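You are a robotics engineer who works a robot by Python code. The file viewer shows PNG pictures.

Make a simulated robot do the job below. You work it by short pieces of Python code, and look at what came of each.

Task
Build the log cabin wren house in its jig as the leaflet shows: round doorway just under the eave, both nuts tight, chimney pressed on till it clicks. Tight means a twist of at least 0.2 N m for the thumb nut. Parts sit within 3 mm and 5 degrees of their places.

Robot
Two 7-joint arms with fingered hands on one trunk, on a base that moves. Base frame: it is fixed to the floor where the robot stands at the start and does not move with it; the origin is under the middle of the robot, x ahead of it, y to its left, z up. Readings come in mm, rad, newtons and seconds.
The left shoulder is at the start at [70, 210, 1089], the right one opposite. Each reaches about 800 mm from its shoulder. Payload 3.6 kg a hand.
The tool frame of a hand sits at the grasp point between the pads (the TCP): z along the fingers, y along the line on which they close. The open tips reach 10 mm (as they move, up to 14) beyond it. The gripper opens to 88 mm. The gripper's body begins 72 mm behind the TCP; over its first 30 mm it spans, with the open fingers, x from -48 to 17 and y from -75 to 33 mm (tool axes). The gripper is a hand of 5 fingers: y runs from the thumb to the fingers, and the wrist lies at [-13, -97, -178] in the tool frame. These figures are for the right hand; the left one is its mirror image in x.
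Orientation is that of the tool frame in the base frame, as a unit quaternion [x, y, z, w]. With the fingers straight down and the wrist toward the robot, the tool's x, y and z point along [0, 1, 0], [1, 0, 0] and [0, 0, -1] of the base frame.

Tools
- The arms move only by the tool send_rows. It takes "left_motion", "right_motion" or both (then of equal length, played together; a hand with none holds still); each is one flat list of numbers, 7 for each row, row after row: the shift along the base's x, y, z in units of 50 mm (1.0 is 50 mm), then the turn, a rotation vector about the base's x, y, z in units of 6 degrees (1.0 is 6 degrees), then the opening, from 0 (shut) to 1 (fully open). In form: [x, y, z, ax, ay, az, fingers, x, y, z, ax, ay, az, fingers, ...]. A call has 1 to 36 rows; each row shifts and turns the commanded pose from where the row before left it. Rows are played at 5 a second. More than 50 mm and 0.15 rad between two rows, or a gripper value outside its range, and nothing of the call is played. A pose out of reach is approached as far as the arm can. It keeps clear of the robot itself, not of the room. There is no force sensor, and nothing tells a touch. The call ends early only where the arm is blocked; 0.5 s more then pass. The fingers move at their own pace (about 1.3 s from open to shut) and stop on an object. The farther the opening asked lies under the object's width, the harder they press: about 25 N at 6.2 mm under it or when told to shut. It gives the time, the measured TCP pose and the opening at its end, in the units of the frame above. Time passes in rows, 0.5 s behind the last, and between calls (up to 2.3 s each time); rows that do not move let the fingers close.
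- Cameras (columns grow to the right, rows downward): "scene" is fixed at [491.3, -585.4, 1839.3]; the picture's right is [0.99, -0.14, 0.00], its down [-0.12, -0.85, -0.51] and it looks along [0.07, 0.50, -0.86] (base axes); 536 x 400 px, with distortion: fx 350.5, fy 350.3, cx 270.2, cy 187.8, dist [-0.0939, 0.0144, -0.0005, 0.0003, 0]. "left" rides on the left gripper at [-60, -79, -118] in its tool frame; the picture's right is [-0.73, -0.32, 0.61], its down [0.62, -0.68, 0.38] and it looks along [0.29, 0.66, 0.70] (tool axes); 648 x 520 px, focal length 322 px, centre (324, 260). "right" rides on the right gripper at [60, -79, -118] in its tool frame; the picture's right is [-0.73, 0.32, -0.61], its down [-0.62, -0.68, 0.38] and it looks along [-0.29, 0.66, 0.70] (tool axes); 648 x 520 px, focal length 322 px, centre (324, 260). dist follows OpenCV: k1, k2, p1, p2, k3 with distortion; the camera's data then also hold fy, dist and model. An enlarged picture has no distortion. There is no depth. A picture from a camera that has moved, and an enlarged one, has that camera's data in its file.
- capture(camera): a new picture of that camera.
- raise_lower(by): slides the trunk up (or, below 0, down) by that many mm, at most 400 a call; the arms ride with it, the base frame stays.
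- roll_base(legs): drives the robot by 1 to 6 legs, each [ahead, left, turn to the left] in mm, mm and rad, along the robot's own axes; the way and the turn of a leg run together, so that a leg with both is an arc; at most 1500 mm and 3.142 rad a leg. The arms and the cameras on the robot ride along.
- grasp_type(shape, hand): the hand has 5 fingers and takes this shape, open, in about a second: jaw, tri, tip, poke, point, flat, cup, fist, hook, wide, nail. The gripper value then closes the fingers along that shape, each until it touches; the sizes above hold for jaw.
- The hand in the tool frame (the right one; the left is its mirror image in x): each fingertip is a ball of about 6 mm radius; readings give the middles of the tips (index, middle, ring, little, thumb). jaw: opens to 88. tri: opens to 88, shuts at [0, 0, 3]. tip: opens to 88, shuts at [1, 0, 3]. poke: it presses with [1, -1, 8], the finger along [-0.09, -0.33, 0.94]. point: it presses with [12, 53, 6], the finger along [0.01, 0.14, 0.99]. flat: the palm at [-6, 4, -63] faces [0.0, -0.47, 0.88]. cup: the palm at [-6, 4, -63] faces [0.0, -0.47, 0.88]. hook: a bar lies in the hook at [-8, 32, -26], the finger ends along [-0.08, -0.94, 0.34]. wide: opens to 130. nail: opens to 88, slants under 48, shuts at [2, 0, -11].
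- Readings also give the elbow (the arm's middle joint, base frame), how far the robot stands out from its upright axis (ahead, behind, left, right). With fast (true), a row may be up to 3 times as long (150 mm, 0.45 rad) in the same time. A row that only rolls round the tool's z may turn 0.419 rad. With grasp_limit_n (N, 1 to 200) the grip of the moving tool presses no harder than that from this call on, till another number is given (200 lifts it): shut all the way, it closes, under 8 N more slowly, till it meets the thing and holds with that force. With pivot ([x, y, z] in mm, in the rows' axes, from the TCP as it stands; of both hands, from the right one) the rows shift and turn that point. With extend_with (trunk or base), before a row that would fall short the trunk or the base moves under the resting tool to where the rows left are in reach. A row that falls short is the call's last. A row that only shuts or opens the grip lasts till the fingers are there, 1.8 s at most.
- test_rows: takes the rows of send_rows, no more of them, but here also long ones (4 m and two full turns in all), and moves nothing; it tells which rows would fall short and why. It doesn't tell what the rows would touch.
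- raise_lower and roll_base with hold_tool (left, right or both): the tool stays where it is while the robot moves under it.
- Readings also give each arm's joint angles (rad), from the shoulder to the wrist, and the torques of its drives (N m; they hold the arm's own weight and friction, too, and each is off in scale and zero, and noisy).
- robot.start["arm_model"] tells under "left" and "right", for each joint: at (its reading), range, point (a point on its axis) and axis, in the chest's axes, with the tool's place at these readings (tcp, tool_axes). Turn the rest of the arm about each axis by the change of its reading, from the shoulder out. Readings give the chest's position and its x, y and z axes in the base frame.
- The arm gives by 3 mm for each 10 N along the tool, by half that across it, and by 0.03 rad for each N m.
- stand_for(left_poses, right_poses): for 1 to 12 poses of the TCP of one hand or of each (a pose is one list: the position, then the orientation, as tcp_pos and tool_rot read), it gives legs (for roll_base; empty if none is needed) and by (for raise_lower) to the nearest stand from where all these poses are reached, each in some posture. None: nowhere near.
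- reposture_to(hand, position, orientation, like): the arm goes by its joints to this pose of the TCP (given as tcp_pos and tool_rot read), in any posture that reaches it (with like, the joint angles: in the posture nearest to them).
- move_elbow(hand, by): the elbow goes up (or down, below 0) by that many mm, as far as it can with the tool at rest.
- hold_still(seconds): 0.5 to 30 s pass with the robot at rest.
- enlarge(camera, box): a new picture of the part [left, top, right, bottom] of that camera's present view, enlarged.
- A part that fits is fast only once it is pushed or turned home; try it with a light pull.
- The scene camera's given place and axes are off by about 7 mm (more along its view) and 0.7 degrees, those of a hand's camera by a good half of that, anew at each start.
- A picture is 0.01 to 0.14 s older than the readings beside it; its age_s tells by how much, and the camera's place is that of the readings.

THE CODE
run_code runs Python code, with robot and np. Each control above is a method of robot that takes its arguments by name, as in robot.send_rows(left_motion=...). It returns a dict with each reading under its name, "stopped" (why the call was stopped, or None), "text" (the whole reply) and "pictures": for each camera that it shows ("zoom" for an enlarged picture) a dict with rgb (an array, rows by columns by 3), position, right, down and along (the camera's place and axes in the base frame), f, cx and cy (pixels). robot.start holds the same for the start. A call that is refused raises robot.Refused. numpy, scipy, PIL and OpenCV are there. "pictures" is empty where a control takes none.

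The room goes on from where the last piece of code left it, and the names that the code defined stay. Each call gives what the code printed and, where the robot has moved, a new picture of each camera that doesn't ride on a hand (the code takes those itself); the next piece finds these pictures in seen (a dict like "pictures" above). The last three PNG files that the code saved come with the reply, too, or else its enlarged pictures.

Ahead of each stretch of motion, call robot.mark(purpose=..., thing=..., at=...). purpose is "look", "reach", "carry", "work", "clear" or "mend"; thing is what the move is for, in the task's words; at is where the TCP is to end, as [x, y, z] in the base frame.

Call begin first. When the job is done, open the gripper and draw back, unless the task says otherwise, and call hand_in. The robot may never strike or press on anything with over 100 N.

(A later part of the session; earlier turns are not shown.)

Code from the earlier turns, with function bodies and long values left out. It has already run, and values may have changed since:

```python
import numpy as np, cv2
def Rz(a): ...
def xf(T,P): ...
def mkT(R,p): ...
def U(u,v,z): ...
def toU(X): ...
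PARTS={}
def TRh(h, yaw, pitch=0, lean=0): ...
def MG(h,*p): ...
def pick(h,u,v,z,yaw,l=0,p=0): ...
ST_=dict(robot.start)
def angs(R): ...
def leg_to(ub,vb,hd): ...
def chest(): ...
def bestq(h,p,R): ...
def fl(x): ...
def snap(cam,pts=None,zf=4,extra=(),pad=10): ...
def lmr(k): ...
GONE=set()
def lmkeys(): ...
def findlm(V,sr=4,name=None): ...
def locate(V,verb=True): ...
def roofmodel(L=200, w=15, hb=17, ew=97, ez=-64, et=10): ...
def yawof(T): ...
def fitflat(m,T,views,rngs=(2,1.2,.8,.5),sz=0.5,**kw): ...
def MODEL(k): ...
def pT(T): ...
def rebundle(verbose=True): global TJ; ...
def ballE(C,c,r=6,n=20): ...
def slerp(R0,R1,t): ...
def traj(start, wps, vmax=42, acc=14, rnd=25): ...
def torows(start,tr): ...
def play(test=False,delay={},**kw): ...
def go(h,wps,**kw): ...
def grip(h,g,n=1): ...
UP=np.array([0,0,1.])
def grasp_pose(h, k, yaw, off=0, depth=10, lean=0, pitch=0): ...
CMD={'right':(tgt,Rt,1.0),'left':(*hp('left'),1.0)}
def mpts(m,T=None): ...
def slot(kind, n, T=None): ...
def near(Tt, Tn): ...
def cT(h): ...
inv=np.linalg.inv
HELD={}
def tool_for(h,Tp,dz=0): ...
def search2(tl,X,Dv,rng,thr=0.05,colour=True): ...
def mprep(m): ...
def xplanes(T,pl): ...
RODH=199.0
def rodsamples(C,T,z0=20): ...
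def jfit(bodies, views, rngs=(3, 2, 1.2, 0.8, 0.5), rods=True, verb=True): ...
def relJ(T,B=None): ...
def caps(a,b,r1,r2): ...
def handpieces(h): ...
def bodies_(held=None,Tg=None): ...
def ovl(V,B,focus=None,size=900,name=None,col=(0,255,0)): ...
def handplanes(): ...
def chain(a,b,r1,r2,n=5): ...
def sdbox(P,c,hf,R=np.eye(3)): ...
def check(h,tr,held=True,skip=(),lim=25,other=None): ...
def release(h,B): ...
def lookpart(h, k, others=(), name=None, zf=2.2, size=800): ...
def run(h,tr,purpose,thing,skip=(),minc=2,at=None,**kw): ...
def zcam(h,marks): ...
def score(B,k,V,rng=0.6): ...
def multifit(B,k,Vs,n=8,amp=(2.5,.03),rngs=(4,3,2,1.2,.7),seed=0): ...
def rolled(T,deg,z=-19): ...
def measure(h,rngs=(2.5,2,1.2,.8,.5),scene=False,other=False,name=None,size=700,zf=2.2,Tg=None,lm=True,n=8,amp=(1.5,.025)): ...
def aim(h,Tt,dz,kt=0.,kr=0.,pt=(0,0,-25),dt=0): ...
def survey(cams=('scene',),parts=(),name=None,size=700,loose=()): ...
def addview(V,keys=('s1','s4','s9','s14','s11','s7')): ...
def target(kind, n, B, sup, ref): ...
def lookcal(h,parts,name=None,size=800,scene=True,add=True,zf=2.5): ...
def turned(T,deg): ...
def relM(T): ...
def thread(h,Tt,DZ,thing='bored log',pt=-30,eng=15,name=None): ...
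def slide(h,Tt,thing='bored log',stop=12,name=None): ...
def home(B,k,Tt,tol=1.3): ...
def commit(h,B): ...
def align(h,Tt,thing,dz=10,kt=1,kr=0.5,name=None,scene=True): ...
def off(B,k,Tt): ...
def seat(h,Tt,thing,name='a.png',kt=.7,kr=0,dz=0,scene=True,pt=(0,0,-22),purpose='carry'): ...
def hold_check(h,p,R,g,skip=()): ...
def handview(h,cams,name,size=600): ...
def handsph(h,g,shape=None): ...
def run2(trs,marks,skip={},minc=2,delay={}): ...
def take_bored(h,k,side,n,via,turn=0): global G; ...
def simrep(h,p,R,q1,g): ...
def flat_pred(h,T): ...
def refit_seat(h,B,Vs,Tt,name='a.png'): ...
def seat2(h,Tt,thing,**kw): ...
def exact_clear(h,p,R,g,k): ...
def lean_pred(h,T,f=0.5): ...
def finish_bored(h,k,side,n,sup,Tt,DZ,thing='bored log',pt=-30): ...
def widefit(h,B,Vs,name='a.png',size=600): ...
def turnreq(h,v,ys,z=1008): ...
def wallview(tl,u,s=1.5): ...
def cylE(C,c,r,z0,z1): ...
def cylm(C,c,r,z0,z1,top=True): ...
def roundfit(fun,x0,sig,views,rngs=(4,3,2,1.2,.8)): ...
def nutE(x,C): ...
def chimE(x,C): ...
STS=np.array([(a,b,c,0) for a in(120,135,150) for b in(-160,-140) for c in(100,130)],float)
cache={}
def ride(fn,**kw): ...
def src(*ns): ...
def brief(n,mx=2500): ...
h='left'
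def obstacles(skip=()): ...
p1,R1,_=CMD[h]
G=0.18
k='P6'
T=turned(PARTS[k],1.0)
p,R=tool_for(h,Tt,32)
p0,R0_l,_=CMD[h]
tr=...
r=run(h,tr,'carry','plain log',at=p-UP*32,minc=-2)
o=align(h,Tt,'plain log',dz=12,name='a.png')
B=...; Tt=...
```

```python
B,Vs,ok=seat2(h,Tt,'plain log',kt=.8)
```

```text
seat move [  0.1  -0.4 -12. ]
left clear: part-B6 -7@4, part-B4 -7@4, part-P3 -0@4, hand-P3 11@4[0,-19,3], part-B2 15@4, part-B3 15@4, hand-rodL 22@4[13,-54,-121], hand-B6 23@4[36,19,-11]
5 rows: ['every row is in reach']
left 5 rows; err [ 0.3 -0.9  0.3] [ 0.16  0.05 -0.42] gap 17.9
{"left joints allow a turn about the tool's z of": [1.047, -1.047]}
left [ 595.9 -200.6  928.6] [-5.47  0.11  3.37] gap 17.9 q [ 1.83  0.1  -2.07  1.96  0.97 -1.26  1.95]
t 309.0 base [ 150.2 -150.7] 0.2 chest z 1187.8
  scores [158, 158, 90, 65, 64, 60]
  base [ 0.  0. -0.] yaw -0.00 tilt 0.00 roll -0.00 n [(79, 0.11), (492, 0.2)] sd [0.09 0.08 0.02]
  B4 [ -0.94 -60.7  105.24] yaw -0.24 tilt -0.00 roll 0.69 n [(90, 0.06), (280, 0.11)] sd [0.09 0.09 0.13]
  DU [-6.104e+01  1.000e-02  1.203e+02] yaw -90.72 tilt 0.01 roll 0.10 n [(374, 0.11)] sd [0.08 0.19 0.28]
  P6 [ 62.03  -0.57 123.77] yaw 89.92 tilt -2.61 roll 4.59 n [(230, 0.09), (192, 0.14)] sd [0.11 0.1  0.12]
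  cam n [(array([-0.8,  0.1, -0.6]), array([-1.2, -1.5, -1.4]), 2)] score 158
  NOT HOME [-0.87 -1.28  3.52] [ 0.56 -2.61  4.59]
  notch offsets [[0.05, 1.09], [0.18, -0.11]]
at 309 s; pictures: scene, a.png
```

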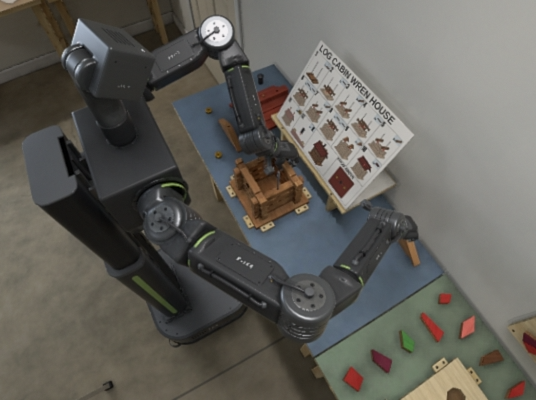

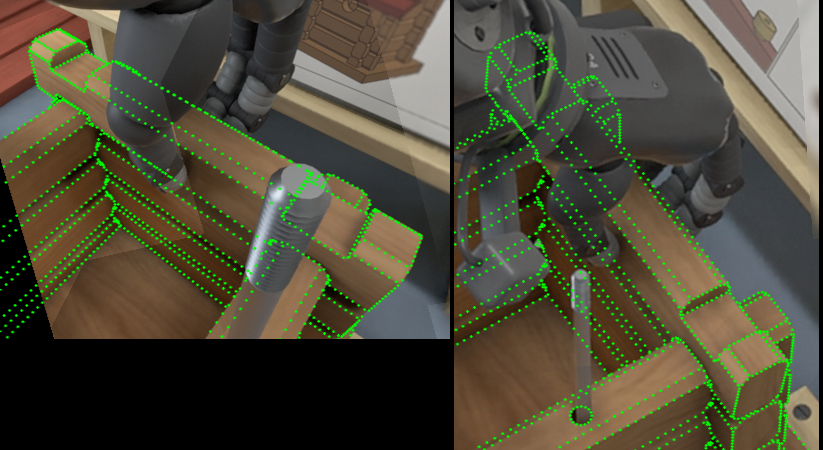

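```python
p0,R0_l,_=CMD[h]
piv=xf(Tt,[-61,0,-22]);Dr=Rz(np.radians(-0.7))
p1=piv+Dr@(p0-piv);R1=Dr@R0_l
tr=go(h,[(p1+UP*3.5,R1,G,3.5)],rnd=0)
r=run(h,tr,'mend','plain log',minc=-9,at=p1)
B,Vs=measure(h,name='a.png',scene=True,n=6,size=450);home(B,k,Tt);off(B,k,Tt)
```

```text
left clear: part-B4 -6@0, part-B6 -1@0, part-P3 0@0, hand-P3 12@0[0,-19,3], part-B3 16@0, part-B2 22@0, hand-rodL 23@0[13,-54,-121], hand-B6 24@0[36,19,-11]
2 rows: ['every row is in reach']
left 2 rows; err [-2.4  0.4 -0.3] [ 0.24 -0.28 -0.3 ] gap 16.5
{"left joints allow a turn about the tool's z of": [1.047, -1.047]}
left [ 593.8 -199.2  931.5] [-6.05 -0.21  3.49] gap 16.5 q [ 1.83  0.1  -2.07  1.97  0.96 -1.26  1.94]
t 310.1 base [ 150.1 -150.8] 0.2 chest z 1187.7
  scores [161, 161, 161, 138, 55, 51]
  base [0. 0. 0.] yaw -0.00 tilt 0.00 roll -0.00 n [(78, 0.08), (493, 0.2)] sd [0.09 0.08 0.02]
  B4 [ -0.48 -60.72 105.32] yaw -0.08 tilt -0.03 roll 0.68 n [(94, 0.07), (279, 0.1)] sd [0.09 0.09 0.13]
  DU [-6.0970e+01  1.0000e-02  1.2029e+02] yaw -90.68 tilt -0.01 roll 0.08 n [(369, 0.11)] sd [0.08 0.19 0.28]
  P6 [ 61.71  -0.34 125.68] yaw 90.97 tilt -1.85 roll 3.79 n [(230, 0.08), (211, 0.14)] sd [0.1  0.1  0.12]
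  cam n [(array([ 0.1, -0.1,  0.1]), array([ 2.3,  0.2, -0.6]), 2)] score 160
  NOT HOME [-0.65 -0.89  5.43] [ 1.62 -1.85  3.79]
  notch offsets [[-0.04, 2.31], [0.07, -1.14]]
at 310 s; pictures: scene, a.png
```

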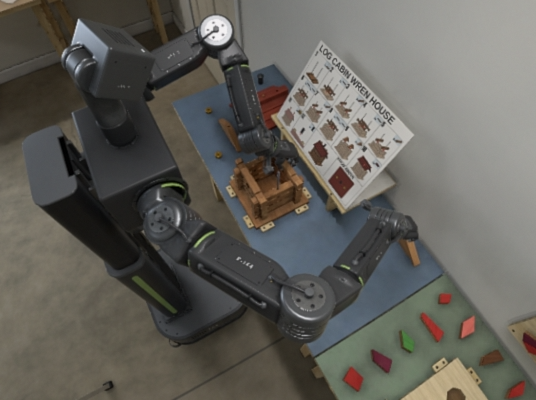

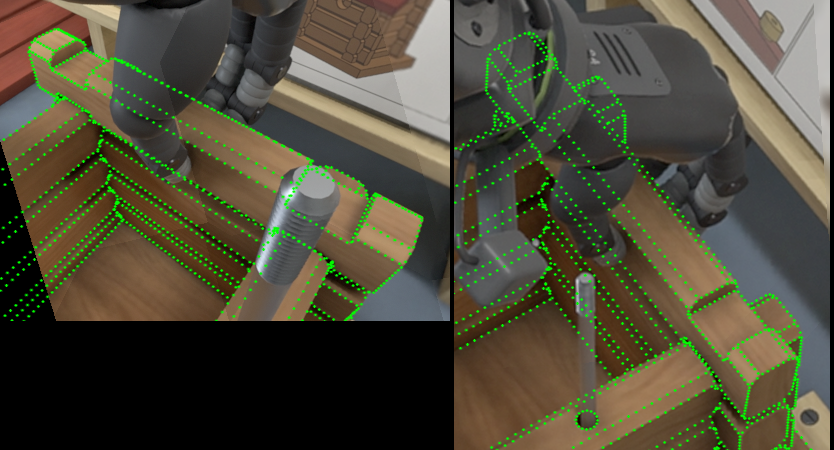

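```python
print(ST_['left_fingertips'])
p,R=aim(h,Tt,6.0,kt=.3,kr=.7,pt=(0,0,-22));print(toU(p-CMD[h][0]).round(1),angs(R))
tr=go(h,[(p,R,G,3)],rnd=0);tr=tr+tr[-1:]
r=run(h,tr,'mend','plain log',minc=-9,at=p-UP*6)
B,Vs=measure(h,name='a.png',scene=True,n=6,size=450);home(B,k,Tt);off(B,k,Tt);print(ST_['left_fingertips'])
```

```text
[[-5.7, 15.5, 3.7], [9.6, 13.6, 3.6], [23.1, 12.8, 0.1], [35.2, 10.1, -9.7], [-1.4, -17.0, 3.6]]
[-0.1  0.   0.7] [-7.43442517 -2.65247054  2.97785343]
left clear: part-B4 -4@0, part-B6 0@0, part-P3 3@0, hand-P3 15@5[0,-19,3], part-B3 18@0, hand-rodL 20@5[13,-54,-121], part-B2 22@1
7 rows: ['every row is in reach']
left 7 rows; err [-2.7  0.4 -1. ] [-0.02  0.02 -0.15] gap 16.2
{"left joints allow a turn about the tool's z of": [1.222, -1.222]}
left [ 593.5 -199.3  931.5] [-7.58 -2.63  2.95] gap 16.2 q [ 1.83  0.11 -2.08  2.    0.9  -1.26  1.97]
t 312.1 base [ 150.1 -150.8] 0.2 chest z 1187.8
  scores [167, 167, 166, 166, 166, 60]
  base [-0. -0. -0.] yaw -0.00 tilt 0.00 roll 0.00 n [(92, 0.08), (499, 0.19)] sd [0.09 0.08 0.02]
  B4 [ -0.6  -60.73 105.28] yaw -0.10 tilt 0.03 roll 0.67 n [(97, 0.05), (275, 0.11)] sd [0.09 0.09 0.13]
  DU [-6.096e+01  1.000e-02  1.203e+02] yaw -90.67 tilt -0.00 roll 0.08 n [(370, 0.11)] sd [0.08 0.19 0.28]
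  P6 [ 60.78  -0.4  125.13] yaw 89.53 tilt -1.07 roll 0.21 n [(254, 0.14), (206, 0.13)] sd [0.1  0.09 0.11]
  cam n [(array([-0.1, -0.2, -0.6]), array([-0.2, -0.1, -0.6]), 2)] score 165
  NOT HOME [-0.7   0.03  4.89] [ 0.18 -1.07  0.21]
  notch offsets [[-0.3, 0.31], [-0.28, -0.08]]
[[-5.3, 13.9, 3.9], [9.6, 13.6, 3.6], [22.3, 11.9, 0.3], [35.0, 9.0, -9.6], [-0.3, -17.6, 2.7]]
at 312 s; pictures: scene, a.png
```

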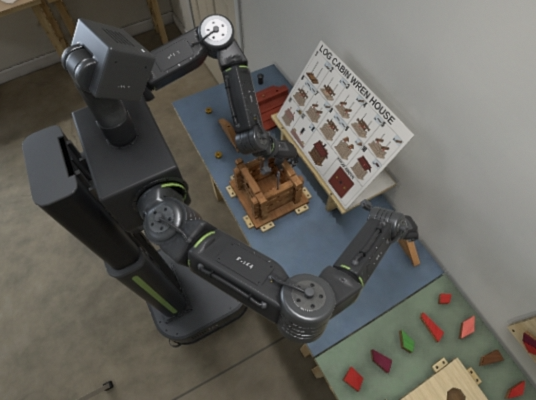

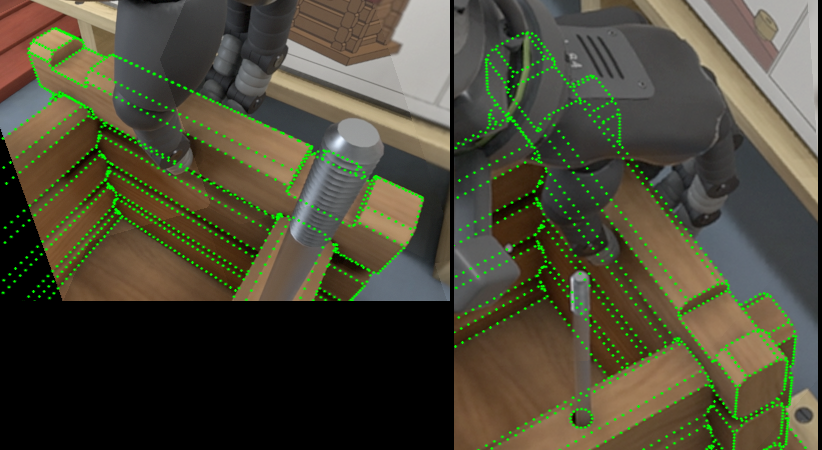

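```python
p0,R0_l,_=CMD[h]
r=run(h,go(h,[(p0-UP*5,R0_l,G,3)],rnd=0),'carry','plain log',minc=-9)
B,Vs=measure(h,name='a.png',scene=True,n=6,size=450);home(B,k,Tt);off(B,k,Tt)
```

```text
left clear: part-B4 -8@2, part-B6 -6@2, part-P3 -1@2, hand-P3 10@2[0,-19,3], part-B3 14@2, part-B2 16@2, hand-rodL 17@2[13,-54,-121], hand-B6 24@2[36,19,-11]
3 rows: ['every row is in reach']
left 3 rows; err [-1.2 -0.1 -0.8] [-0.02  0.02 -0.15] gap 16.3
{"left joints allow a turn about the tool's z of": [1.222, -1.222]}
left [ 594.9 -199.8  926.7] [-7.58 -2.63  2.95] gap 16.3 q [ 1.82  0.11 -2.09  2.    0.88 -1.26  1.98]
t 313.4 base [ 150.1 -150.8] 0.2 chest z 1187.8
  scores [157, 157, 157, 157, 92, 57]
  base [ 0. -0.  0.] yaw 0.00 tilt 0.00 roll 0.00 n [(92, 0.09), (499, 0.19)] sd [0.09 0.08 0.02]
  B4 [ -0.96 -60.51 105.22] yaw -0.19 tilt 0.07 roll 0.65 n [(98, 0.06), (284, 0.1)] sd [0.09 0.09 0.13]
  DU [-6.0970e+01  4.0000e-02  1.2032e+02] yaw -90.73 tilt 0.05 roll 0.09 n [(373, 0.11)] sd [0.08 0.19 0.28]
  P6 [ 61.05   0.36 120.56] yaw 89.33 tilt -0.50 roll 0.44 n [(233, 0.11), (198, 0.15)] sd [0.1  0.09 0.11]
  cam n [(array([ 0.8, -0.7, -0.4]), array([-1.7, -1. ,  0.9]), 2)] score 154
  home [ 0.07 -0.19  0.31] [-0.01 -0.5   0.44]
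  notch offsets [[0.25, -0.03], [0.26, -0.01]]
at 313 s; pictures: scene, a.png
```

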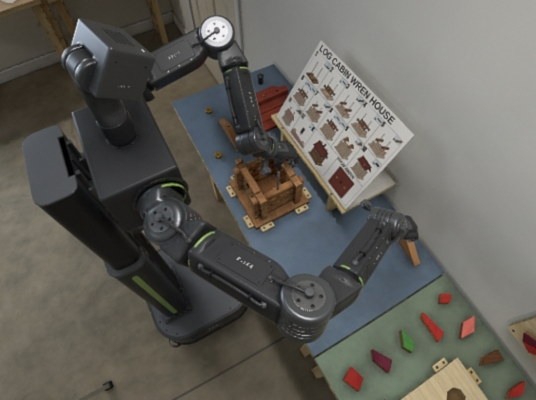

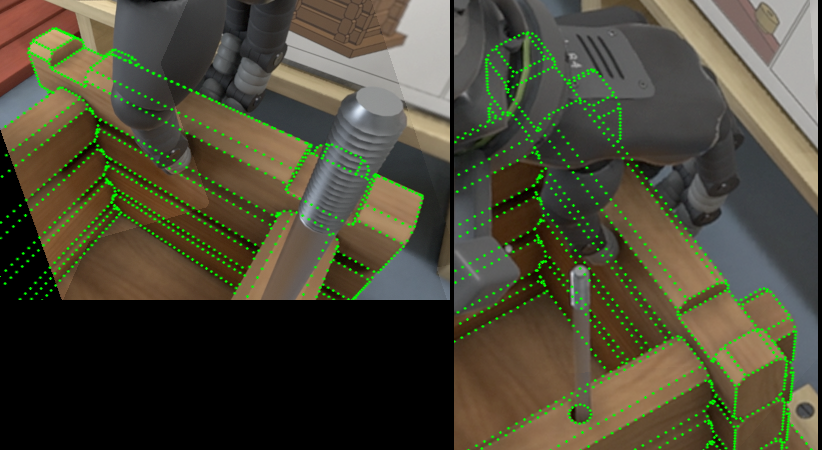

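```python
commit(h,B)
for n in ['MG','pick','rodp','back','margv','dp','bestq','ikv','fk','ik']:brief(n,900)
print(np.array(STS).shape,np.array(STS)[:5],[np.unique(np.array(STS)[:,i]) for i in range(4)])
print(ST_['trunk travel left (down, up)'])
print([ (j['range']) for j in robot.start['arm_model']['left']['joints']] if 'joints' in robot.start['arm_model']['left'] else robot.start['arm_model']['left'])
```

```text
MG (h, *p) : h tuple + NULL p () + =k k cache in margv + NULL h STS p () () cache k =None cache k RET; 

pick (h, u, v, z, yaw, l=0, p=0) : np minimum + NULL|self MG + NULL h, u v, z yaw, p l () MG + NULL h, u v, z 70 + yaw, p l () () RET; 

rodp (h, n, v=None) : h 'right' bool(==) 90 -90 =y, v h 'right' bool(==) -254 -132 =v np minimum + NULL|self MG + NULL h 565 v 850 30 n * + y 0 0 () MG + NULL h 565 v 1045 y 0 0 () () RET; 

back (h, n) : h 'right' bool(==) 8 -8 =s np minimum + NULL|self MG + NULL h 592 -193 s + 836 30 n * + 0 0 0 () MG + NULL h 592 -193 s + 1060 0 0 0 () () RET; 

margv (h, STS, u, v, z, yaw, pitch=0, lean=0) : rodv + NULL np array + NULL|self (0, 0, 1.0) () A np radians + NULL|self STS None None 3 () + () =Rb np stack + NULL|self STS None None 0 STS None None 1 1089 STS None None 2 + 1 () Rz + NULL A () T @ =c np swapaxes + NULL|self Rb 1 2 () =Rt ikv + NULL h, Rt U + NULL u, v z () c - (Ellipsis, None) @ (Ellipsis, 0) Rt TRh + NULL h, yaw pitch, lean () @ () 0 max + NULL|self 1 () RET; 

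dp (seq, thr) : STS None None None None None STS None - =d np hypot + NULL|self d (Ellipsis, 0) d (Ellipsis, 1) () abs + NULL d (Ellipsis, 3) () 5 * + =mv mv 0 > 1 mv 400 / + * d (Ellipsis, 2) 0 != 0.6 abs + NULL d (Ellipsis, 2) () 500 / + * + =C np zeros + NULL|self len + NULL STS () () =cost =bp seq =n, M cost None None None C + =t, t argmin + NULL|self 0 () =b, t min + NULL|self 0 () np where + NULL|self M, thr > 0 50 () + 0.3 np minimum + NULL|self M 0.4 () * - =cost, bp append + NULL|self b () cost argmin + NULL|self () =i, i =path bp None 0 -1 =b, b i =i, path append + NULL|self i () path None None -1 =path None =last zip + NULL seq, path () =n, M =i i, last bool(!=) print + NULL '\n' STS i ' ' ('end',) () print + NULL '%s %.2f' n, M i % '; ' ('end',) () i =last print + NULL () RET; 

bestq (h, p, R) : chest + NULL () =c, Rc ikv + NULL h, Rc T p, c - @ None Rc T R @ None 72 () =mg, q =el, mg 0 argmax + NULL|self () =i, mg 0 i q 0 i el 0 i RET; 

ikv (h, p, R, n=36) : AM h =m, m 'Rg' T =lo, hi m 'P' 1 =S, m 'P' 5 =W0 np array + NULL|self m 'at' () =at, m 'Ax' =Ax p, R m 'R0' T W0, m 'tcp' - @ @ + =W np linalg norm + NULL|self W, S - 1 ('axis',) () =d np linspace + NULL|self lo 3 hi 3 200 () =q4s Rot from_rotvec + NULL|self q4s, at 3 - None None None Ax 3 * () apply + NULL|self W0, m 'P' 3 - () m 'P' 3 + =Ws np linalg norm + NULL|self Ws, S - 1 ('axis',) () =ds, ds argmax + NULL|self () =i0 d, ds max + NULL|self () 8 - < d, ds -1 > & =ok np interp + NULL|self d, ds i0 None None None -1 q4s i0 None None None -1 () =q4 rodv + NULL Ax 3 q4 at 3 - () =R4 R4 W0, m 'P' 3 - @ m 'P' 3 + =W1 W1 S - np linalg norm + NULL|self W1 S - 1 True ('axis', 'keepdims') () / =a W, S - d None None None / =b np cross + NULL|self a b () =c np linalg norm + NULL|self c 1 ('axis',) () =cn rodv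 + NULL c cn None None None / np arctan2 + NULL|self cn a b * sum + NULL|self 1 () () 

fk (h, q) : AM h =m np eye + NULL|self 3 () =R np zeros + NULL|self 3 () =t =P =Ax range + NULL 7 () =i R, m 'P' i @ t + =p, R m 'Ax' i @ =a, P append + NULL|self p () Ax append + NULL|self a () rod + NULL a, q i m 'at' i - () =Q, Q R @ =R, Q t, p - @ p + =t R, m 'tcp' @ t + R, m 'R0' @ np array + NULL|self P () np array + NULL|self Ax () RET; 

ik (h, p, R, q0, it=80, ns=0.3) : AM h =m np array + NULL|self q0 float () =q, m 'Rg' T =lo, hi lo, hi + 2 / =mid, hi lo - 2 / =hw range + NULL it () =k fk + NULL h, q () =p_, R_ =P =Ax np r_ p, p_ - 300 / Rot from_matrix + NULL|self R, R_ T @ () as_rotvec + NULL|self () =e np r_ np cross + NULL|self Ax p_, P - () T 300 / Ax T =J J T np linalg inv + NULL|self J J T @ 0.001 0.5 e * e @ + np eye + NULL|self 6 () * + () @ =Ji q, mid - hw / 5 ** hw / =gz Ji e @ np eye + NULL|self 7 () np linalg pinv + NULL|self J () J @ - gz @ k, it 8 - bool(<) ns 0 * + =dq np abs + NULL|self dq () max + NULL|self () =n np clip + NULL|self q dq min + NULL 1 0.2 n 1e-09 + / () * + lo, hi () =q fk + NULL h, q () =p_, R_ =P =Ax np linalg norm + NULL|self p, p_ - () 300 np linalg norm + NULL|self Rot from_matrix + NULL|self R, R_ T @ () as_rotvec + NULL|self () () * + =err q err np minimum + NULL|self q, lo - hi, q - () min + NULL|self () P RET; 

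(12, 4) [[ 120. -160.  100.    0.]
 [ 120. -160.  130.    0.]
 [ 120. -140.  100.    0.]
 [ 120. -140.  130.    0.]
 [ 135. -160.  100.    0.]] [array([120., 135., 150.]), array([-160., -140.]), array([100., 130.]), array([0.])]
[-724.0, 216.0]
{'at': [-0.36547, 2.39058, 0.70162, 1.81392, 1.89403, -1.05243, 0.79884], 'range': [[-1.15192, 2.96706], [-0.40143, 2.56563], [-2.56563, 2.56563], [0.03491, 2.51327], [-2.86234, 2.86234], [-1.41372, 1.41372], [-3.00197, 3.00197]], 'point': [[67.8, 142.5, 0.3], [67.8, 210.4, 0.3], [91.7, 273.2, 63.1], [172.8, 406.0, 213.9], [259.1, 364.0, 231.6], [414.1, 240.8, 226.0], [447.3, 240.8, 182.1]], 'axis': [[0.0, -1.0, 0.0001], [0.9347, 0.0, -0.3554], [-0.2598, -0.6824, -0.6832], [0.418, 0.5583, -0.7166], [-0.7823, 0.6222, 0.0284], [-0.5706, -0.6977, -0.4333], [-0.6046, -0.0002, 0.7965]], 'slides': [False, False, False, False, False, False, False], 'tcp': [511.6, 228.2, 48.5], 'tool_axes': [[-0.0003, 1.0, 0.0], [1.0, 0.0003, 0.0035], [0.0035, 0.0, -1.0]], 'P': array([[6.780e+01, 1.425e+02, 3.000e-01],
       [6.780e+01, 2.104e+02, 3.000e-01],
       [9.170e+01, 2.732e+02, 6.310e+01],
       [1.728e+02, 4.060e+02, 2.139e+02],
       [2.591e+02, 3.640e+02, 2.316e+02],
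       [4.141e+02, 2.408e+02, 2.260e+02],
       [4.473e+02, 2.408e+02, 1.821e+02]]), 'Ax': array([[ 0.00000000e+00, -9.99999995e-01,  9.99999995e-05],
       [ 9.34712502e-01,  0.00000000e+00, -3.55404754e-01],
       [-2.59809348e-01, -6.82424554e-01, -6.83224583e-01],
       [ 4.18012865e-01,  5.58317182e-01, -7.16622054e-01],
       [-7.82326330e-01,  6.22220941e-01,  2.84009559e-02],
       [-5.70566184e-01, -6.97658651e-01, -4.33274321e-01],
       [-6.04614073e-01, -2.00004655e-04,  7.96518539e-01]]), 'Rg': array([[-1.15192,  2.96706],
       [-0.40143,  2.56563],
       [-2.56563,  2.56563],
       [ 0.03491,  2.51327],
       [-2.86234,  2.86234],
       [-1.41372,  1.41372],
       [-3.00197,  3.00197]]), 'R0': array([[-2.99998149e-04,  9.99993830e-01,  3.49997841e-03],
       [ 9.99999955e-01,  2.99998149e-04,  5.24995141e-07],
       [-5.24995141e-07,  3.49997841e-03, -9.99993875e-01]])}
at 313 s; pictures: none, as the robot has not moved
```

```python
STS=np.array([[u_,-150.8,t_,0] for u_ in(150,125,100) for t_ in(100,140,180,210)],float);cache.clear()
rows=[('GL',pick('left',528,92,840,0)),('GLr',np.minimum(MG('left',534,-134,961,-90,0,0),MG('left',534,-134,1065,-90,0,0))),
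('GR',pick('right',820,-550,840,-7)),('GRr',np.minimum(MG('right',534,-256,961,90,0,0),MG('right',534,-256,1065,90,0,0))),
('roofp',pick('left',697,144,870,-88)),('roofpl',np.minimum(MG('left',534,-195,984,0,0,0),MG('left',534,-195,1040,0,0,0))),
('n1 y0',pick('left',449,30,805,0)),('n1 y-45',pick('left',449,30,805,-45)),('n1 y-90',pick('left',449,30,805,-90)),('n2 y0',pick('left',505,248,805,0)),('n2 y-60',pick('left',505,248,805,-60)),('chim',pick('left',765,296,825,-20)),('chimpl',MG('left',534,-195,1020,-20,0,0))]
for y in(20,0,-30,-60,-90,-120,-150):rows.append(('LrodL %d'%y,MG('left',534,-134,1005,y,0,0)))
for y in(20,0,-30,-60,-90,-120,-150):rows.append(('LrodR %d'%y,MG('left',534,-256,1005,y,0,0)))
for y in(-20,0,30,60,90,120,150):rows.append(('RrodR %d'%y,MG('right',534,-256,1005,y,0,0)))
print(' '*11,*['%3d/%3d'%(s[0],s[2]) for s in STS])
for n,m in rows:print('%-11s'%n,*['%7.2f'%x for x in m])
```

```text
150/100 150/140 150/180 150/210 125/100 125/140 125/180 125/210 100/100 100/140 100/180 100/210
GL            -1.00    0.07    0.16    0.24    0.08    0.15    0.23    0.31    0.17    0.23    0.31    0.38
GLr            0.41    0.39    0.39    0.41    0.50    0.49    0.49    0.51    0.61    0.59    0.60    0.61
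GR             0.67    0.70   -1.00   -1.00    0.57   -1.00   -1.00   -1.00   -1.00   -1.00   -1.00   -1.00
GRr            0.35    0.34    0.34    0.35    0.45    0.44    0.44    0.46    0.51    0.54    0.55    0.56
roofp          0.27    0.30    0.32    0.33    0.21    0.24    0.23   -1.00    0.14   -1.00   -1.00   -1.00
roofpl         0.26    0.09    0.07    0.06    0.29    0.13    0.12    0.11    0.32    0.30    0.16    0.16
n1 y0         -1.00   -1.00    0.05    0.15   -1.00   -1.00    0.11    0.20   -1.00    0.06    0.16    0.23
n1 y-45       -1.00    0.04    0.15    0.24    0.01    0.10    0.21    0.30    0.09    0.17    0.27    0.36
n1 y-90        0.17    0.25    0.35    0.43    0.26    0.33    0.43    0.51    0.34    0.42    0.51    0.59
n2 y0          0.26    0.33    0.43    0.51    0.32    0.39    0.48    0.56    0.39    0.46    0.55    0.63
n2 y-60        0.36    0.44    0.59    0.73    0.48    0.53    0.57    0.70    0.34    0.51    0.66    0.67
chim           0.74    0.61   -1.00   -1.00    0.51   -1.00   -1.00   -1.00   -1.00   -1.00   -1.00   -1.00
chimpl         0.26    0.27    0.30    0.31    0.34    0.34    0.34    0.32    0.41    0.40    0.38    0.37
LrodL 20       0.25    0.10    0.08    0.06    0.30    0.28    0.11    0.09    0.29    0.26    0.14    0.13
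LrodL 0        0.16    0.18    0.20    0.17    0.24    0.25    0.25    0.23    0.32    0.32    0.28    0.26
LrodL -30      0.12    0.14    0.17    0.21    0.21    0.22    0.25    0.29    0.29    0.31    0.34    0.38
LrodL -60      0.21    0.23    0.26    0.30    0.30    0.32    0.35    0.38    0.40    0.41    0.44    0.48
LrodL -90      0.39    0.40    0.43    0.47    0.49    0.50    0.53    0.57    0.59    0.61    0.64    0.67
LrodL -120     0.50    0.54    0.58    0.60    0.44    0.48    0.52    0.54    0.38    0.42    0.46    0.48
LrodL -150     0.24    0.29    0.33    0.35    0.17    0.21    0.25    0.28    0.12    0.18    0.23    0.27
LrodR 20      -1.00   -1.00   -1.00   -1.00   -1.00   -1.00   -1.00   -1.00   -1.00   -1.00   -1.00   -1.00
LrodR 0       -0.27   -0.27   -0.25   -0.33   -0.11   -0.23   -0.21   -0.19   -0.07   -0.07   -0.06   -0.14
LrodR -30      0.42    0.42    0.40    0.38    0.48    0.46    0.44    0.43    0.49    0.48    0.46    0.43
LrodR -60      0.46    0.47    0.50    0.53    0.54    0.55    0.58    0.61    0.63    0.61    0.62    0.64
LrodR -90      0.61    0.62    0.65    0.69    0.67    0.70    0.69    0.68    0.65    0.68    0.67    0.66
LrodR -120     0.48    0.57    0.58    0.57    0.45    0.53    0.56    0.55    0.43    0.49    0.53    0.52
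LrodR -150     0.20    0.24    0.27    0.29    0.13    0.17    0.12    0.13   -0.09   -0.06   -1.00   -1.00
RrodR -20      0.05    0.07    0.10    0.08    0.13    0.15    0.12    0.09    0.22    0.19    0.16    0.14
RrodR 0       -1.00    0.01    0.05    0.09    0.08    0.09    0.13    0.17    0.16    0.18    0.21    0.22
RrodR 30       0.01    0.02    0.06    0.11    0.10    0.11    0.15    0.19    0.19    0.21    0.24    0.28
RrodR 60       0.14    0.16    0.19    0.23    0.24    0.25    0.28    0.32    0.34    0.35    0.38    0.42
RrodR 90       0.34    0.35    0.38    0.42    0.44    0.45    0.48    0.51    0.54    0.55    0.58    0.62
RrodR 120      0.36    0.41    0.44    0.47    0.36    0.41    0.44    0.46    0.35    0.40    0.44    0.46
RrodR 150      0.20    0.25    0.27    0.28    0.16    0.21    0.25    0.28    0.09    0.14    0.18    0.21
at 313 s; pictures: none, as the robot has not moved
```

```python
h='left';p0,R0_l,_=CMD[h]
pg,Rg=grasp_pose(h,'GL',0,off=7,depth=13);print(toU(pg).round(1),angs(Rg))
tr=grip(h,0.33)+traj((p0,R0_l,.33),[(p0+UP*45,R0_l,.33,20),(U(595,-90,990),R0_l,.36,40),(U(570,60,960),Rg,.38,40),(pg+U(27,0,75),Rg,.38,25)],rnd=20)
r=run(h,tr,'clear','plain log')
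if r:
    legs=[leg_to(123,-150.8,0.2)] if np.ndim(leg_to(123,-150.8,0.2))==1 else leg_to(123,-150.8,0.2);print(legs)
```

```text
[528.5  91.9 839.5] [0.27848087 0.         0.        ]
left clear: hand-P6 -5@0[0,-19,3], hand-P3 9@0[0,-19,3], hand-rodL 16@5[-1,-32,-48], hand-roof 23@14[9,19,3], hand-B6 23@0[36,19,-11]
NOT RUN: clearance
at 313 s; pictures: none, as the robot has not moved
```

```python
r=run(h,tr,'clear','plain log',skip=['P6'])
if r:
    lg=leg_to(123,-150.8,0.2);print(lg)
    legs=[lg] if np.ndim(lg)==1 else lg
    robot.mark(purpose='reach',thing='gable',at=fl(pg))
    r=ride(robot.roll_base,legs=legs);print(r['stopped'])
    B,Vs=survey(('scene','left'),parts=['GL'],name='a.png',size=600)
```

```text
left clear: hand-P3 9@0[0,-19,3], hand-rodL 16@5[-1,-32,-48], hand-roof 23@14[9,19,3], hand-B6 23@0[36,19,-11]
15 rows: ['every row is in reach']
left 15 rows; err [ 0.2 -2.5 -0.8] [-0.07  0.09 -0.5 ] gap 29.3
{"left joints allow a turn about the tool's z of": [4.014, -1.396]}
left [555.6  89.4 913.7] [-0.22  0.09 -0.07] gap 29.3 q [ 1.76  1.28 -2.19  2.44  0.58 -1.09  1.46]
t 318.6 base [ 150.2 -150.7] 0.2 chest z 1188.2
[-27.159246822531884, 0.017732237442891582, 9.801422797883763e-06]
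left [529.7  90.6 912.3] [-0.22  0.25 -0.04] gap 29.3 q [ 1.76  1.28 -2.19  2.44  0.58 -1.09  1.46]
right [ 706.4 -553.9  954.3] [-5.89  0.07  0.09] gap 31.2 q [ 1.88  1.17 -2.16  1.6   1.26 -0.73  0.73]
t 320.1 base [ 125.6 -154.8] 0.14 chest z 1188.5
None
  DU [-6.107e+01  2.000e-02  1.204e+02] yaw -90.76 tilt 0.05 roll 0.13 n [(388, 0.12)] sd [0.08 0.38 0.61]
  P6 [ 6.054e+01 -8.000e-02  1.202e+02] yaw 89.36 tilt -0.06 roll -0.35 n [(369, 0.17)] sd [0.12 0.4  0.6 ]
   GL moved [-0.1  0.2  0. ] score [133, 122]
at 320 s; pictures: scene, a.png
```

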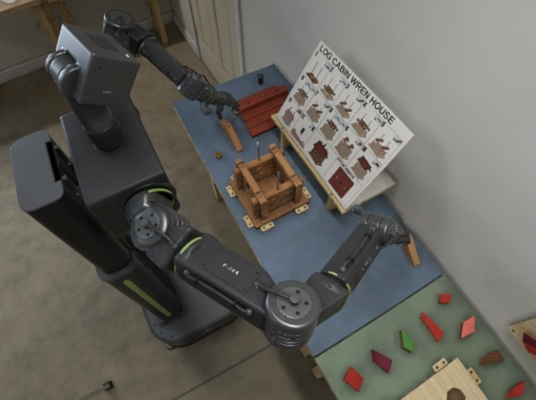

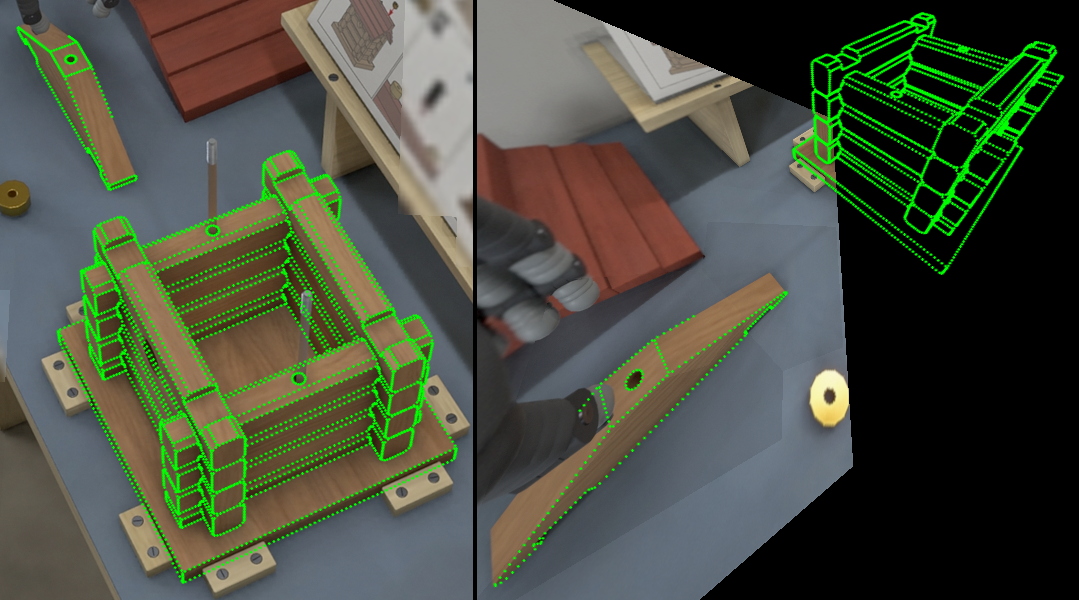

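```python
TJ=B['base'][1].copy();k='GL'
e,V=lookpart(h,k,['roof'])
pg,Rg=grasp_pose(h,k,0,off=7,depth=13);Rg=TRh(h,-2);pc=pg-e*[1,1,0]*.7
r=run(h,go(h,[(pc+UP*28,Rg,.36,20),(pc,Rg,.36,12)],rnd=5),'reach','gable',minc=1)
if r:e,V=lookpart(h,k,['roof'],name='a.png',zf=1.6)
```

```text
true tool - cmd [-0.75 -0.33  0.65] [-0.04  0.13 -0.44] part moved [0.12 0.19 0.01]
left clear: hand-GL 3@3[0,-19,3], hand-roof 15@5[9,42,-28]
6 rows: ['every row is in reach']
left 6 rows; err [-0.6 -0.7  2.5] [ 0.13  0.22 -0.29] gap 29.0
{"left joints allow a turn about the tool's z of": [0.698, -1.396]}
left [528.2  91.7 842. ] [-2.29  0.23  0.12] gap 29.0 q [ 1.51  1.22 -2.18  2.31  0.34 -0.98  1.55]
t 321.9 base [ 125.6 -154.8] 0.14 chest z 1185.4
true tool - cmd [-1.51 -0.14  3.48] [ 0.14  0.2  -0.21] part moved [-0.2   0.18 -0.01]
at 322 s; pictures: scene, a.png
```

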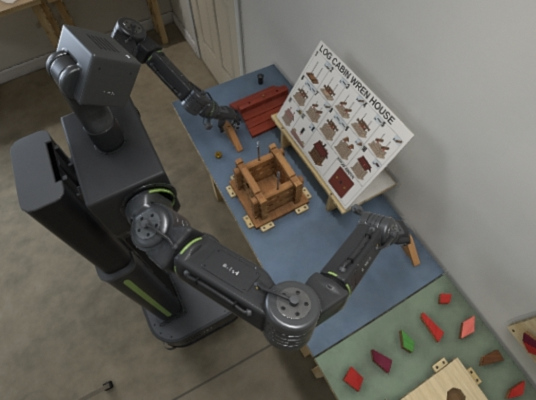

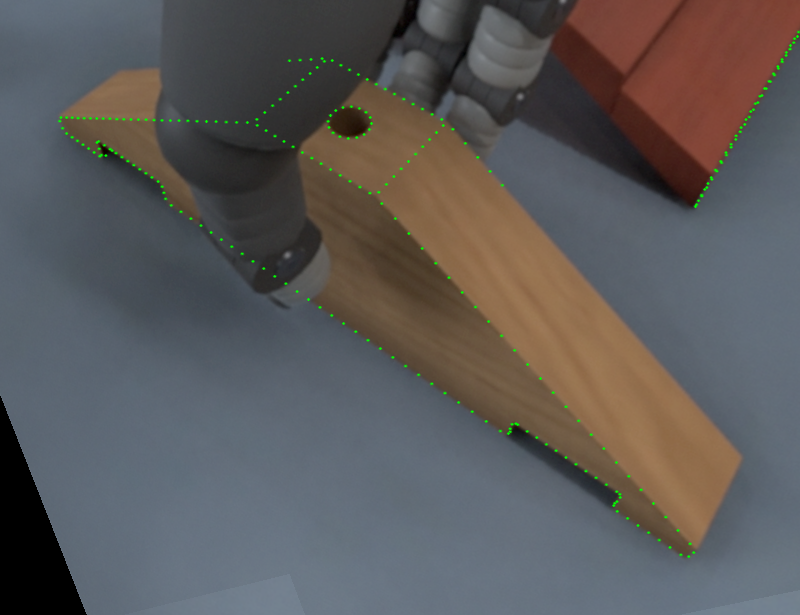

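```python
def target(kind,n,B,sup,ref):
    S=[inv(TJ)@B[k][1] for k in sup];nom=inv(TJ)@slot(kind,n);pts=[]
    for M in S:
        c=[xf(M,[s*61,0,-12]) for s in(1,-1)];pts.append(min(c,key=lambda x:np.linalg.norm(x[:2]-nom[:2,3])))
    c=(pts[0]+pts[1])/2;d=pts[1]-pts[0];T=mkT(Rz(np.arctan2(d[1],d[0])),[c[0],c[1],nom[2,3]+c[2]+12-(45+30*(n-1) if kind in'FK' else 30+30*n)])
    print('  target',relJ(TJ@T));return near(TJ@T,ref)
G=0.18;p0,R0_l,g0=CMD[h]
robot.mark(purpose='reach',thing='gable',at=fl(p0-UP*2.5))
r=play(left=[(p0+U(.7,0,-2.5),R0_l,g0),(p0+U(.7,0,-2.5),R0_l,G)],grasp_limit_n=14);print(ST_['left_fingertips'])
T=turned(PARTS[k],1.0);T[2,3]-=2;HELD[h]=(k,inv(cT(h))@T);GONE.add(k)
Tt=target('L',3,bodies_(),['DU','P6'],turned(PARTS[k],-90));DZ=RODH+51.4-156.4
p,R=tool_for(h,Tt,DZ+9);p0,R0_l,_=CMD[h];print(toU(p).round(1),angs(R))
tr=go(h,[(p0+UP*45,R0_l,G,25),(U(528,60,1000),slerp(R0_l,R,.45),G,42),(U(530,-40,1085),slerp(R0_l,R,.85),G,42),(p+UP*14,R,G,25),(p,R,G,10)],rnd=20)
r=run(h,tr,'carry','gable',at=p-UP*(DZ+9),minc=-3)
if r:B,Vs=measure(h,name='a.png',scene=True,n=8,size=600)
```

```text
left 2 rows; err [-0.7 -0.2  2.5] [ 0.13  0.22 -0.29] gap 18.0
{"left joints allow a turn about the tool's z of": [0.698, -0.524]}
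[[-5.3, 15.1, 2.9], [9.5, 14.2, 4.0], [24.2, 12.0, 1.1], [36.6, 11.3, -9.7], [-0.9, -14.9, 2.1]]
  target [  0.53  60.98 156.76] yaw -0.04 tilt 0.00 roll 0.00
[ 527.  -134.7 1063.2] [-9.33072378e+01 -3.55814192e-04 -1.18231364e-04]
left clear: part-table 3@0, part-rodL 16@18, hand-roof 16@0[9,42,-28], part-roof 25@5
19 rows: ['every row is in reach']
left 19 rows; err [-1.   0.2  1.1] [ 0.16  0.2  -0.33] gap 16.6
{"left joints allow a turn about the tool's z of": [1.222, -3.142]}
left [ 526.  -134.5 1064.3] [-93.64   0.15  -0.21] gap 16.6 q [ 1.9   0.69 -1.78  2.02  2.07 -0.87 -0.46]
t 328.9 base [ 125.6 -154.8] 0.14 chest z 1190.6
  scores [87, 87, 87, 87, 87, 86, 86, 42]
  base [0. 0. 0.] yaw -0.00 tilt 0.00 roll -0.00 n [(288, 0.13), (525, 0.22)] sd [0.07 0.07 0.02]
  DU [-61.05   0.3  120.14] yaw -90.71 tilt 0.12 roll 0.09 n [(247, 0.11), (386, 0.11)] sd [0.07 0.08 0.1 ]
  P6 [ 60.53   0.17 120.03] yaw 89.37 tilt -0.14 roll -0.35 n [(141, 0.12), (365, 0.14)] sd [0.08 0.09 0.12]
  GL [ -1.89  60.28 261.16] yaw 0.68 tilt -2.14 roll 0.58 n [(122, 0.07), (127, 0.07)] sd [0.11 0.12 0.12]
  cam n [(array([ 0.3, -0.9, -0.5]), array([ 1.3, -0.5,  0. ]), 4)] score 86
at 329 s; pictures: scene, a.png
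```

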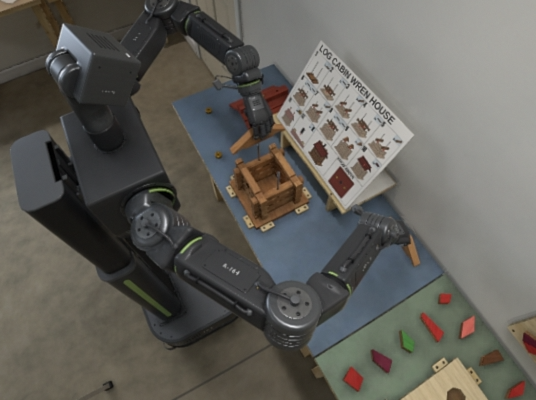

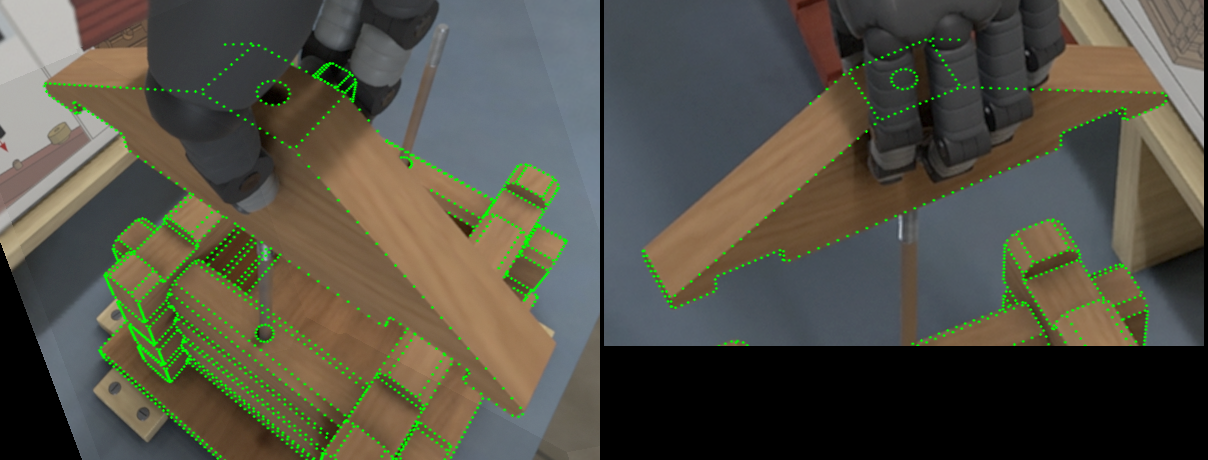

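```python
Tt=target('L',3,B,['DU','P6'],Tt);Tr_=Tt.copy();Tr_[:2,3]=slot('L',3)[:2,3]
o=thread(h,Tr_,DZ,thing='gable',pt=-51.4,name='a.png')
print(o is not None)
```

```text
target [  0.57  61.13 156.62] yaw -0.06 tilt 0.00 roll 0.00
left clear: part-rodL 13@3, hand-rodL 15@6[0,-19,3]
7 rows: ['every row is in reach']
left 7 rows; err [-0.5  0.2  0.9] [ 0.07 -0.24 -0.38] gap 18.2
{"left joints allow a turn about the tool's z of": [1.222, -3.142]}
left [ 527.4 -133.8 1038.7] [-94.42  -0.61  -1.36] gap 18.2 q [ 1.83  0.69 -1.79  2.01  2.05 -0.85 -0.49]
t 330.9 base [ 125.6 -154.8] 0.14 chest z 1190.6
  scores [95, 95, 95, 95, 95]
  base [0. 0. 0.] yaw -0.00 tilt 0.00 roll 0.00 n [(265, 0.17), (518, 0.21)] sd [0.07 0.06 0.02]
  DU [-61.07   0.32 120.16] yaw -90.73 tilt 0.06 roll 0.10 n [(249, 0.1), (386, 0.13)] sd [0.07 0.08 0.09]
  P6 [ 60.58   0.27 120.  ] yaw 89.35 tilt -0.11 roll -0.36 n [(134, 0.14), (367, 0.14)] sd [0.08 0.09 0.12]
  GL [  0.84  61.28 235.55] yaw -0.32 tilt 1.07 roll -0.09 n [(137, 0.08), (136, 0.11)] sd [0.11 0.12 0.11]
  cam n [(array([ 0.3, -1.2,  0.2]), array([0.2, 0.8, 0.4]), 6)] score 93
  height error -0.1
True
at 331 s; pictures: scene, a.png
```

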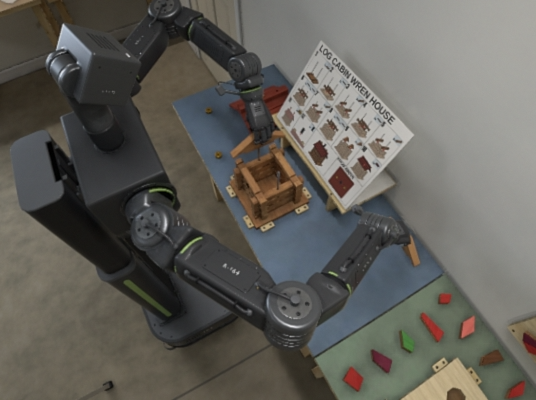

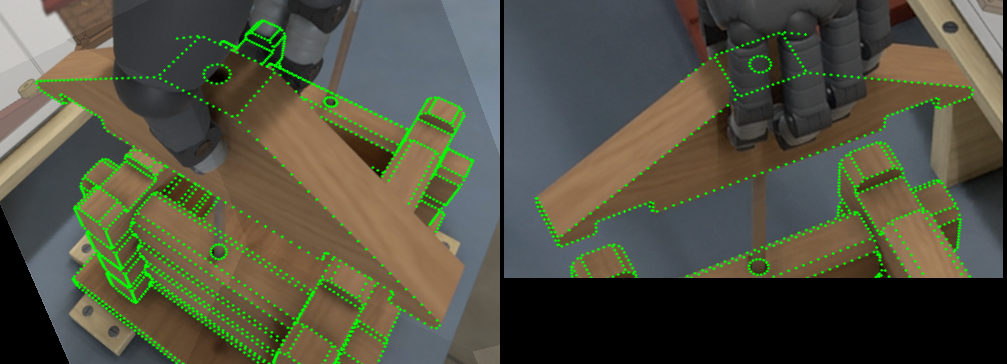

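```python
def off(B,k,Tt):
    z=-44 if k[0]=='G' else -22
    M=inv(Tt)@B[k][1];e=np.array([xf(M,[s*61,0,z])[:2]-[s*61,0] for s in(1,-1)]);print('  notch offsets',e.round(2).tolist());return abs(e).max()
B,Vs=o;Tt=target('L',3,B,['DU','P6'],Tt);Tm=Tt.copy();Tm[:2,3]=(Tt[:2,3]+slot('L',3)[:2,3])/2
B,Vs=slide(h,Tm,thing='gable',stop=11,name='a.png');Tt=target('L',3,B,['DU','P6'],Tt);off(B,k,Tt)
```

```text
target [  0.61  61.11 156.57] yaw -0.05 tilt 0.00 roll 0.00
left clear: part-DU 0@6, part-P6 1@6, part-rodL 1@5, hand-rodL 7@2[0,-19,3], part-B6 11@6
7 rows: ['every row is in reach']
left 7 rows; err [-1.6  1.3  1.4] [ 0.31  0.18 -0.56] gap 17.1
{"left joints allow a turn about the tool's z of": [2.094, -0.349]}
left [ 526.  -132.7  971.1] [-94.32  -0.24  -0.73] gap 17.1 q [ 1.74  0.67 -1.89  2.02  1.91 -0.72 -0.5 ]
t 333.0 base [ 125.6 -154.8] 0.14 chest z 1186.9
  scores [120, 120, 119, 119, 119]
  base [ 0. -0.  0.] yaw 0.00 tilt 0.00 roll 0.00 n [(238, 0.13), (492, 0.17)] sd [0.06 0.06 0.02]
  DU [-61.06   0.3  120.18] yaw -90.74 tilt 0.04 roll 0.05 n [(261, 0.1), (313, 0.11)] sd [0.07 0.07 0.09]
  P6 [6.0630e+01 3.0000e-02 1.2003e+02] yaw 89.28 tilt -0.10 roll -0.33 n [(67, 0.12), (281, 0.11)] sd [0.08 0.1  0.13]
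  GL [ -0.18  61.47 167.46] yaw -0.08 tilt 0.57 roll 0.46 n [(145, 0.09), (144, 0.17)] sd [0.1  0.11 0.1 ]
  cam n [(array([-0.3,  0.9,  0.7]), array([-0.1,  0.2,  1.7]), 8)] score 116
  target [  0.6   61.   156.58] yaw -0.11 tilt 0.00 roll 0.00
  notch offsets [[-1.23, 0.7], [-1.22, 0.6]]
at 333 s; pictures: scene, a.png
```

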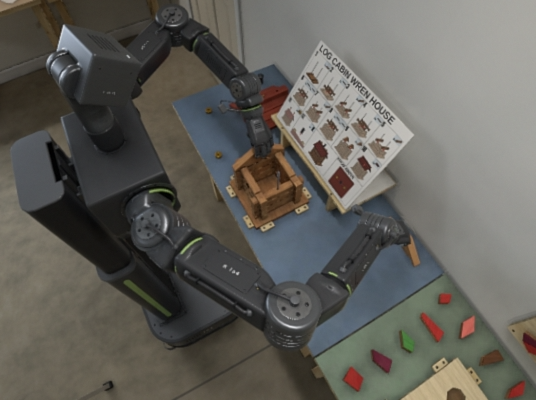

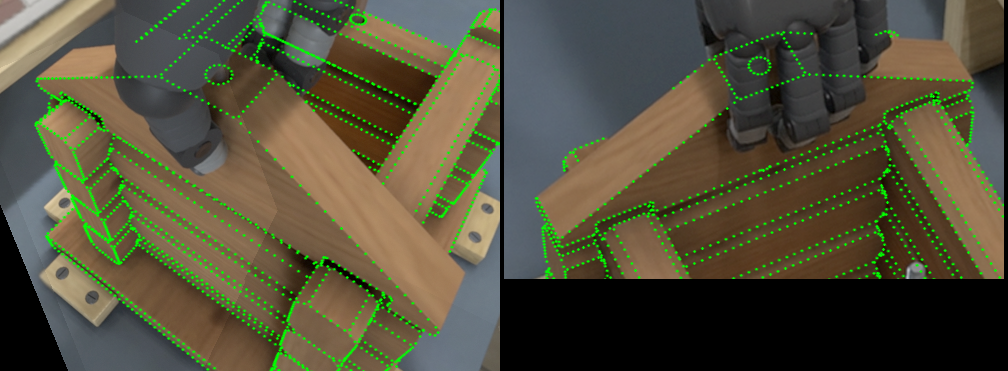

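```python
B,Vs=seat(h,Tt,'gable',kt=1,kr=.5,pt=(0,0,-44));home(B,k,Tt);off(B,k,Tt)
```

```text
seat move [  0.9  -0.5 -10.9]
left clear: part-DU -8@3, part-P6 -8@3, part-B6 0@3, part-rodL 0@1, hand-rodL 6@1[0,-19,3], part-DL 15@3, part-P3 15@3
4 rows: ['every row is in reach']
left 4 rows; err [-0.2  0.6  2.2] [-0.01 -0.19 -0.64] gap 16.4
{"left joints allow a turn about the tool's z of": [2.269, -0.175]}
left [ 528.3 -133.9  961. ] [-94.45  -0.73   0.24] gap 16.4 q [ 1.72  0.67 -1.9   2.02  1.87 -0.69 -0.5 ]
t 334.4 base [ 125.6 -154.8] 0.14 chest z 1186.9
  scores [83, 81, 80, 79, 56, 54]
  base [0. 0. 0.] yaw 0.00 tilt 0.00 roll -0.00 n [(237, 0.12), (484, 0.17)] sd [0.06 0.06 0.02]
  DU [-60.96   0.37 120.13] yaw -90.77 tilt 0.02 roll 0.04 n [(262, 0.1), (322, 0.13)] sd [0.07 0.07 0.09]
  P6 [ 60.71   0.26 119.96] yaw 89.19 tilt -0.04 roll -0.39 n [(71, 0.15), (278, 0.12)] sd [0.08 0.1  0.12]
  GL [ -0.78  61.27 162.27] yaw -0.53 tilt -2.18 roll -0.70 n [(132, 0.08), (140, 0.27)] sd [0.1  0.11 0.1 ]
  cam n [(array([ 0.1, -0.3,  0.1]), array([-1. ,  0.7,  0.9]), 8)] score 105
  NOT HOME [-1.43  0.09  5.7 ] [-0.39 -2.18 -0.7 ]
  notch offsets [[0.19, -0.88], [0.28, -0.05]]
at 334 s; pictures: scene, a.png
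```

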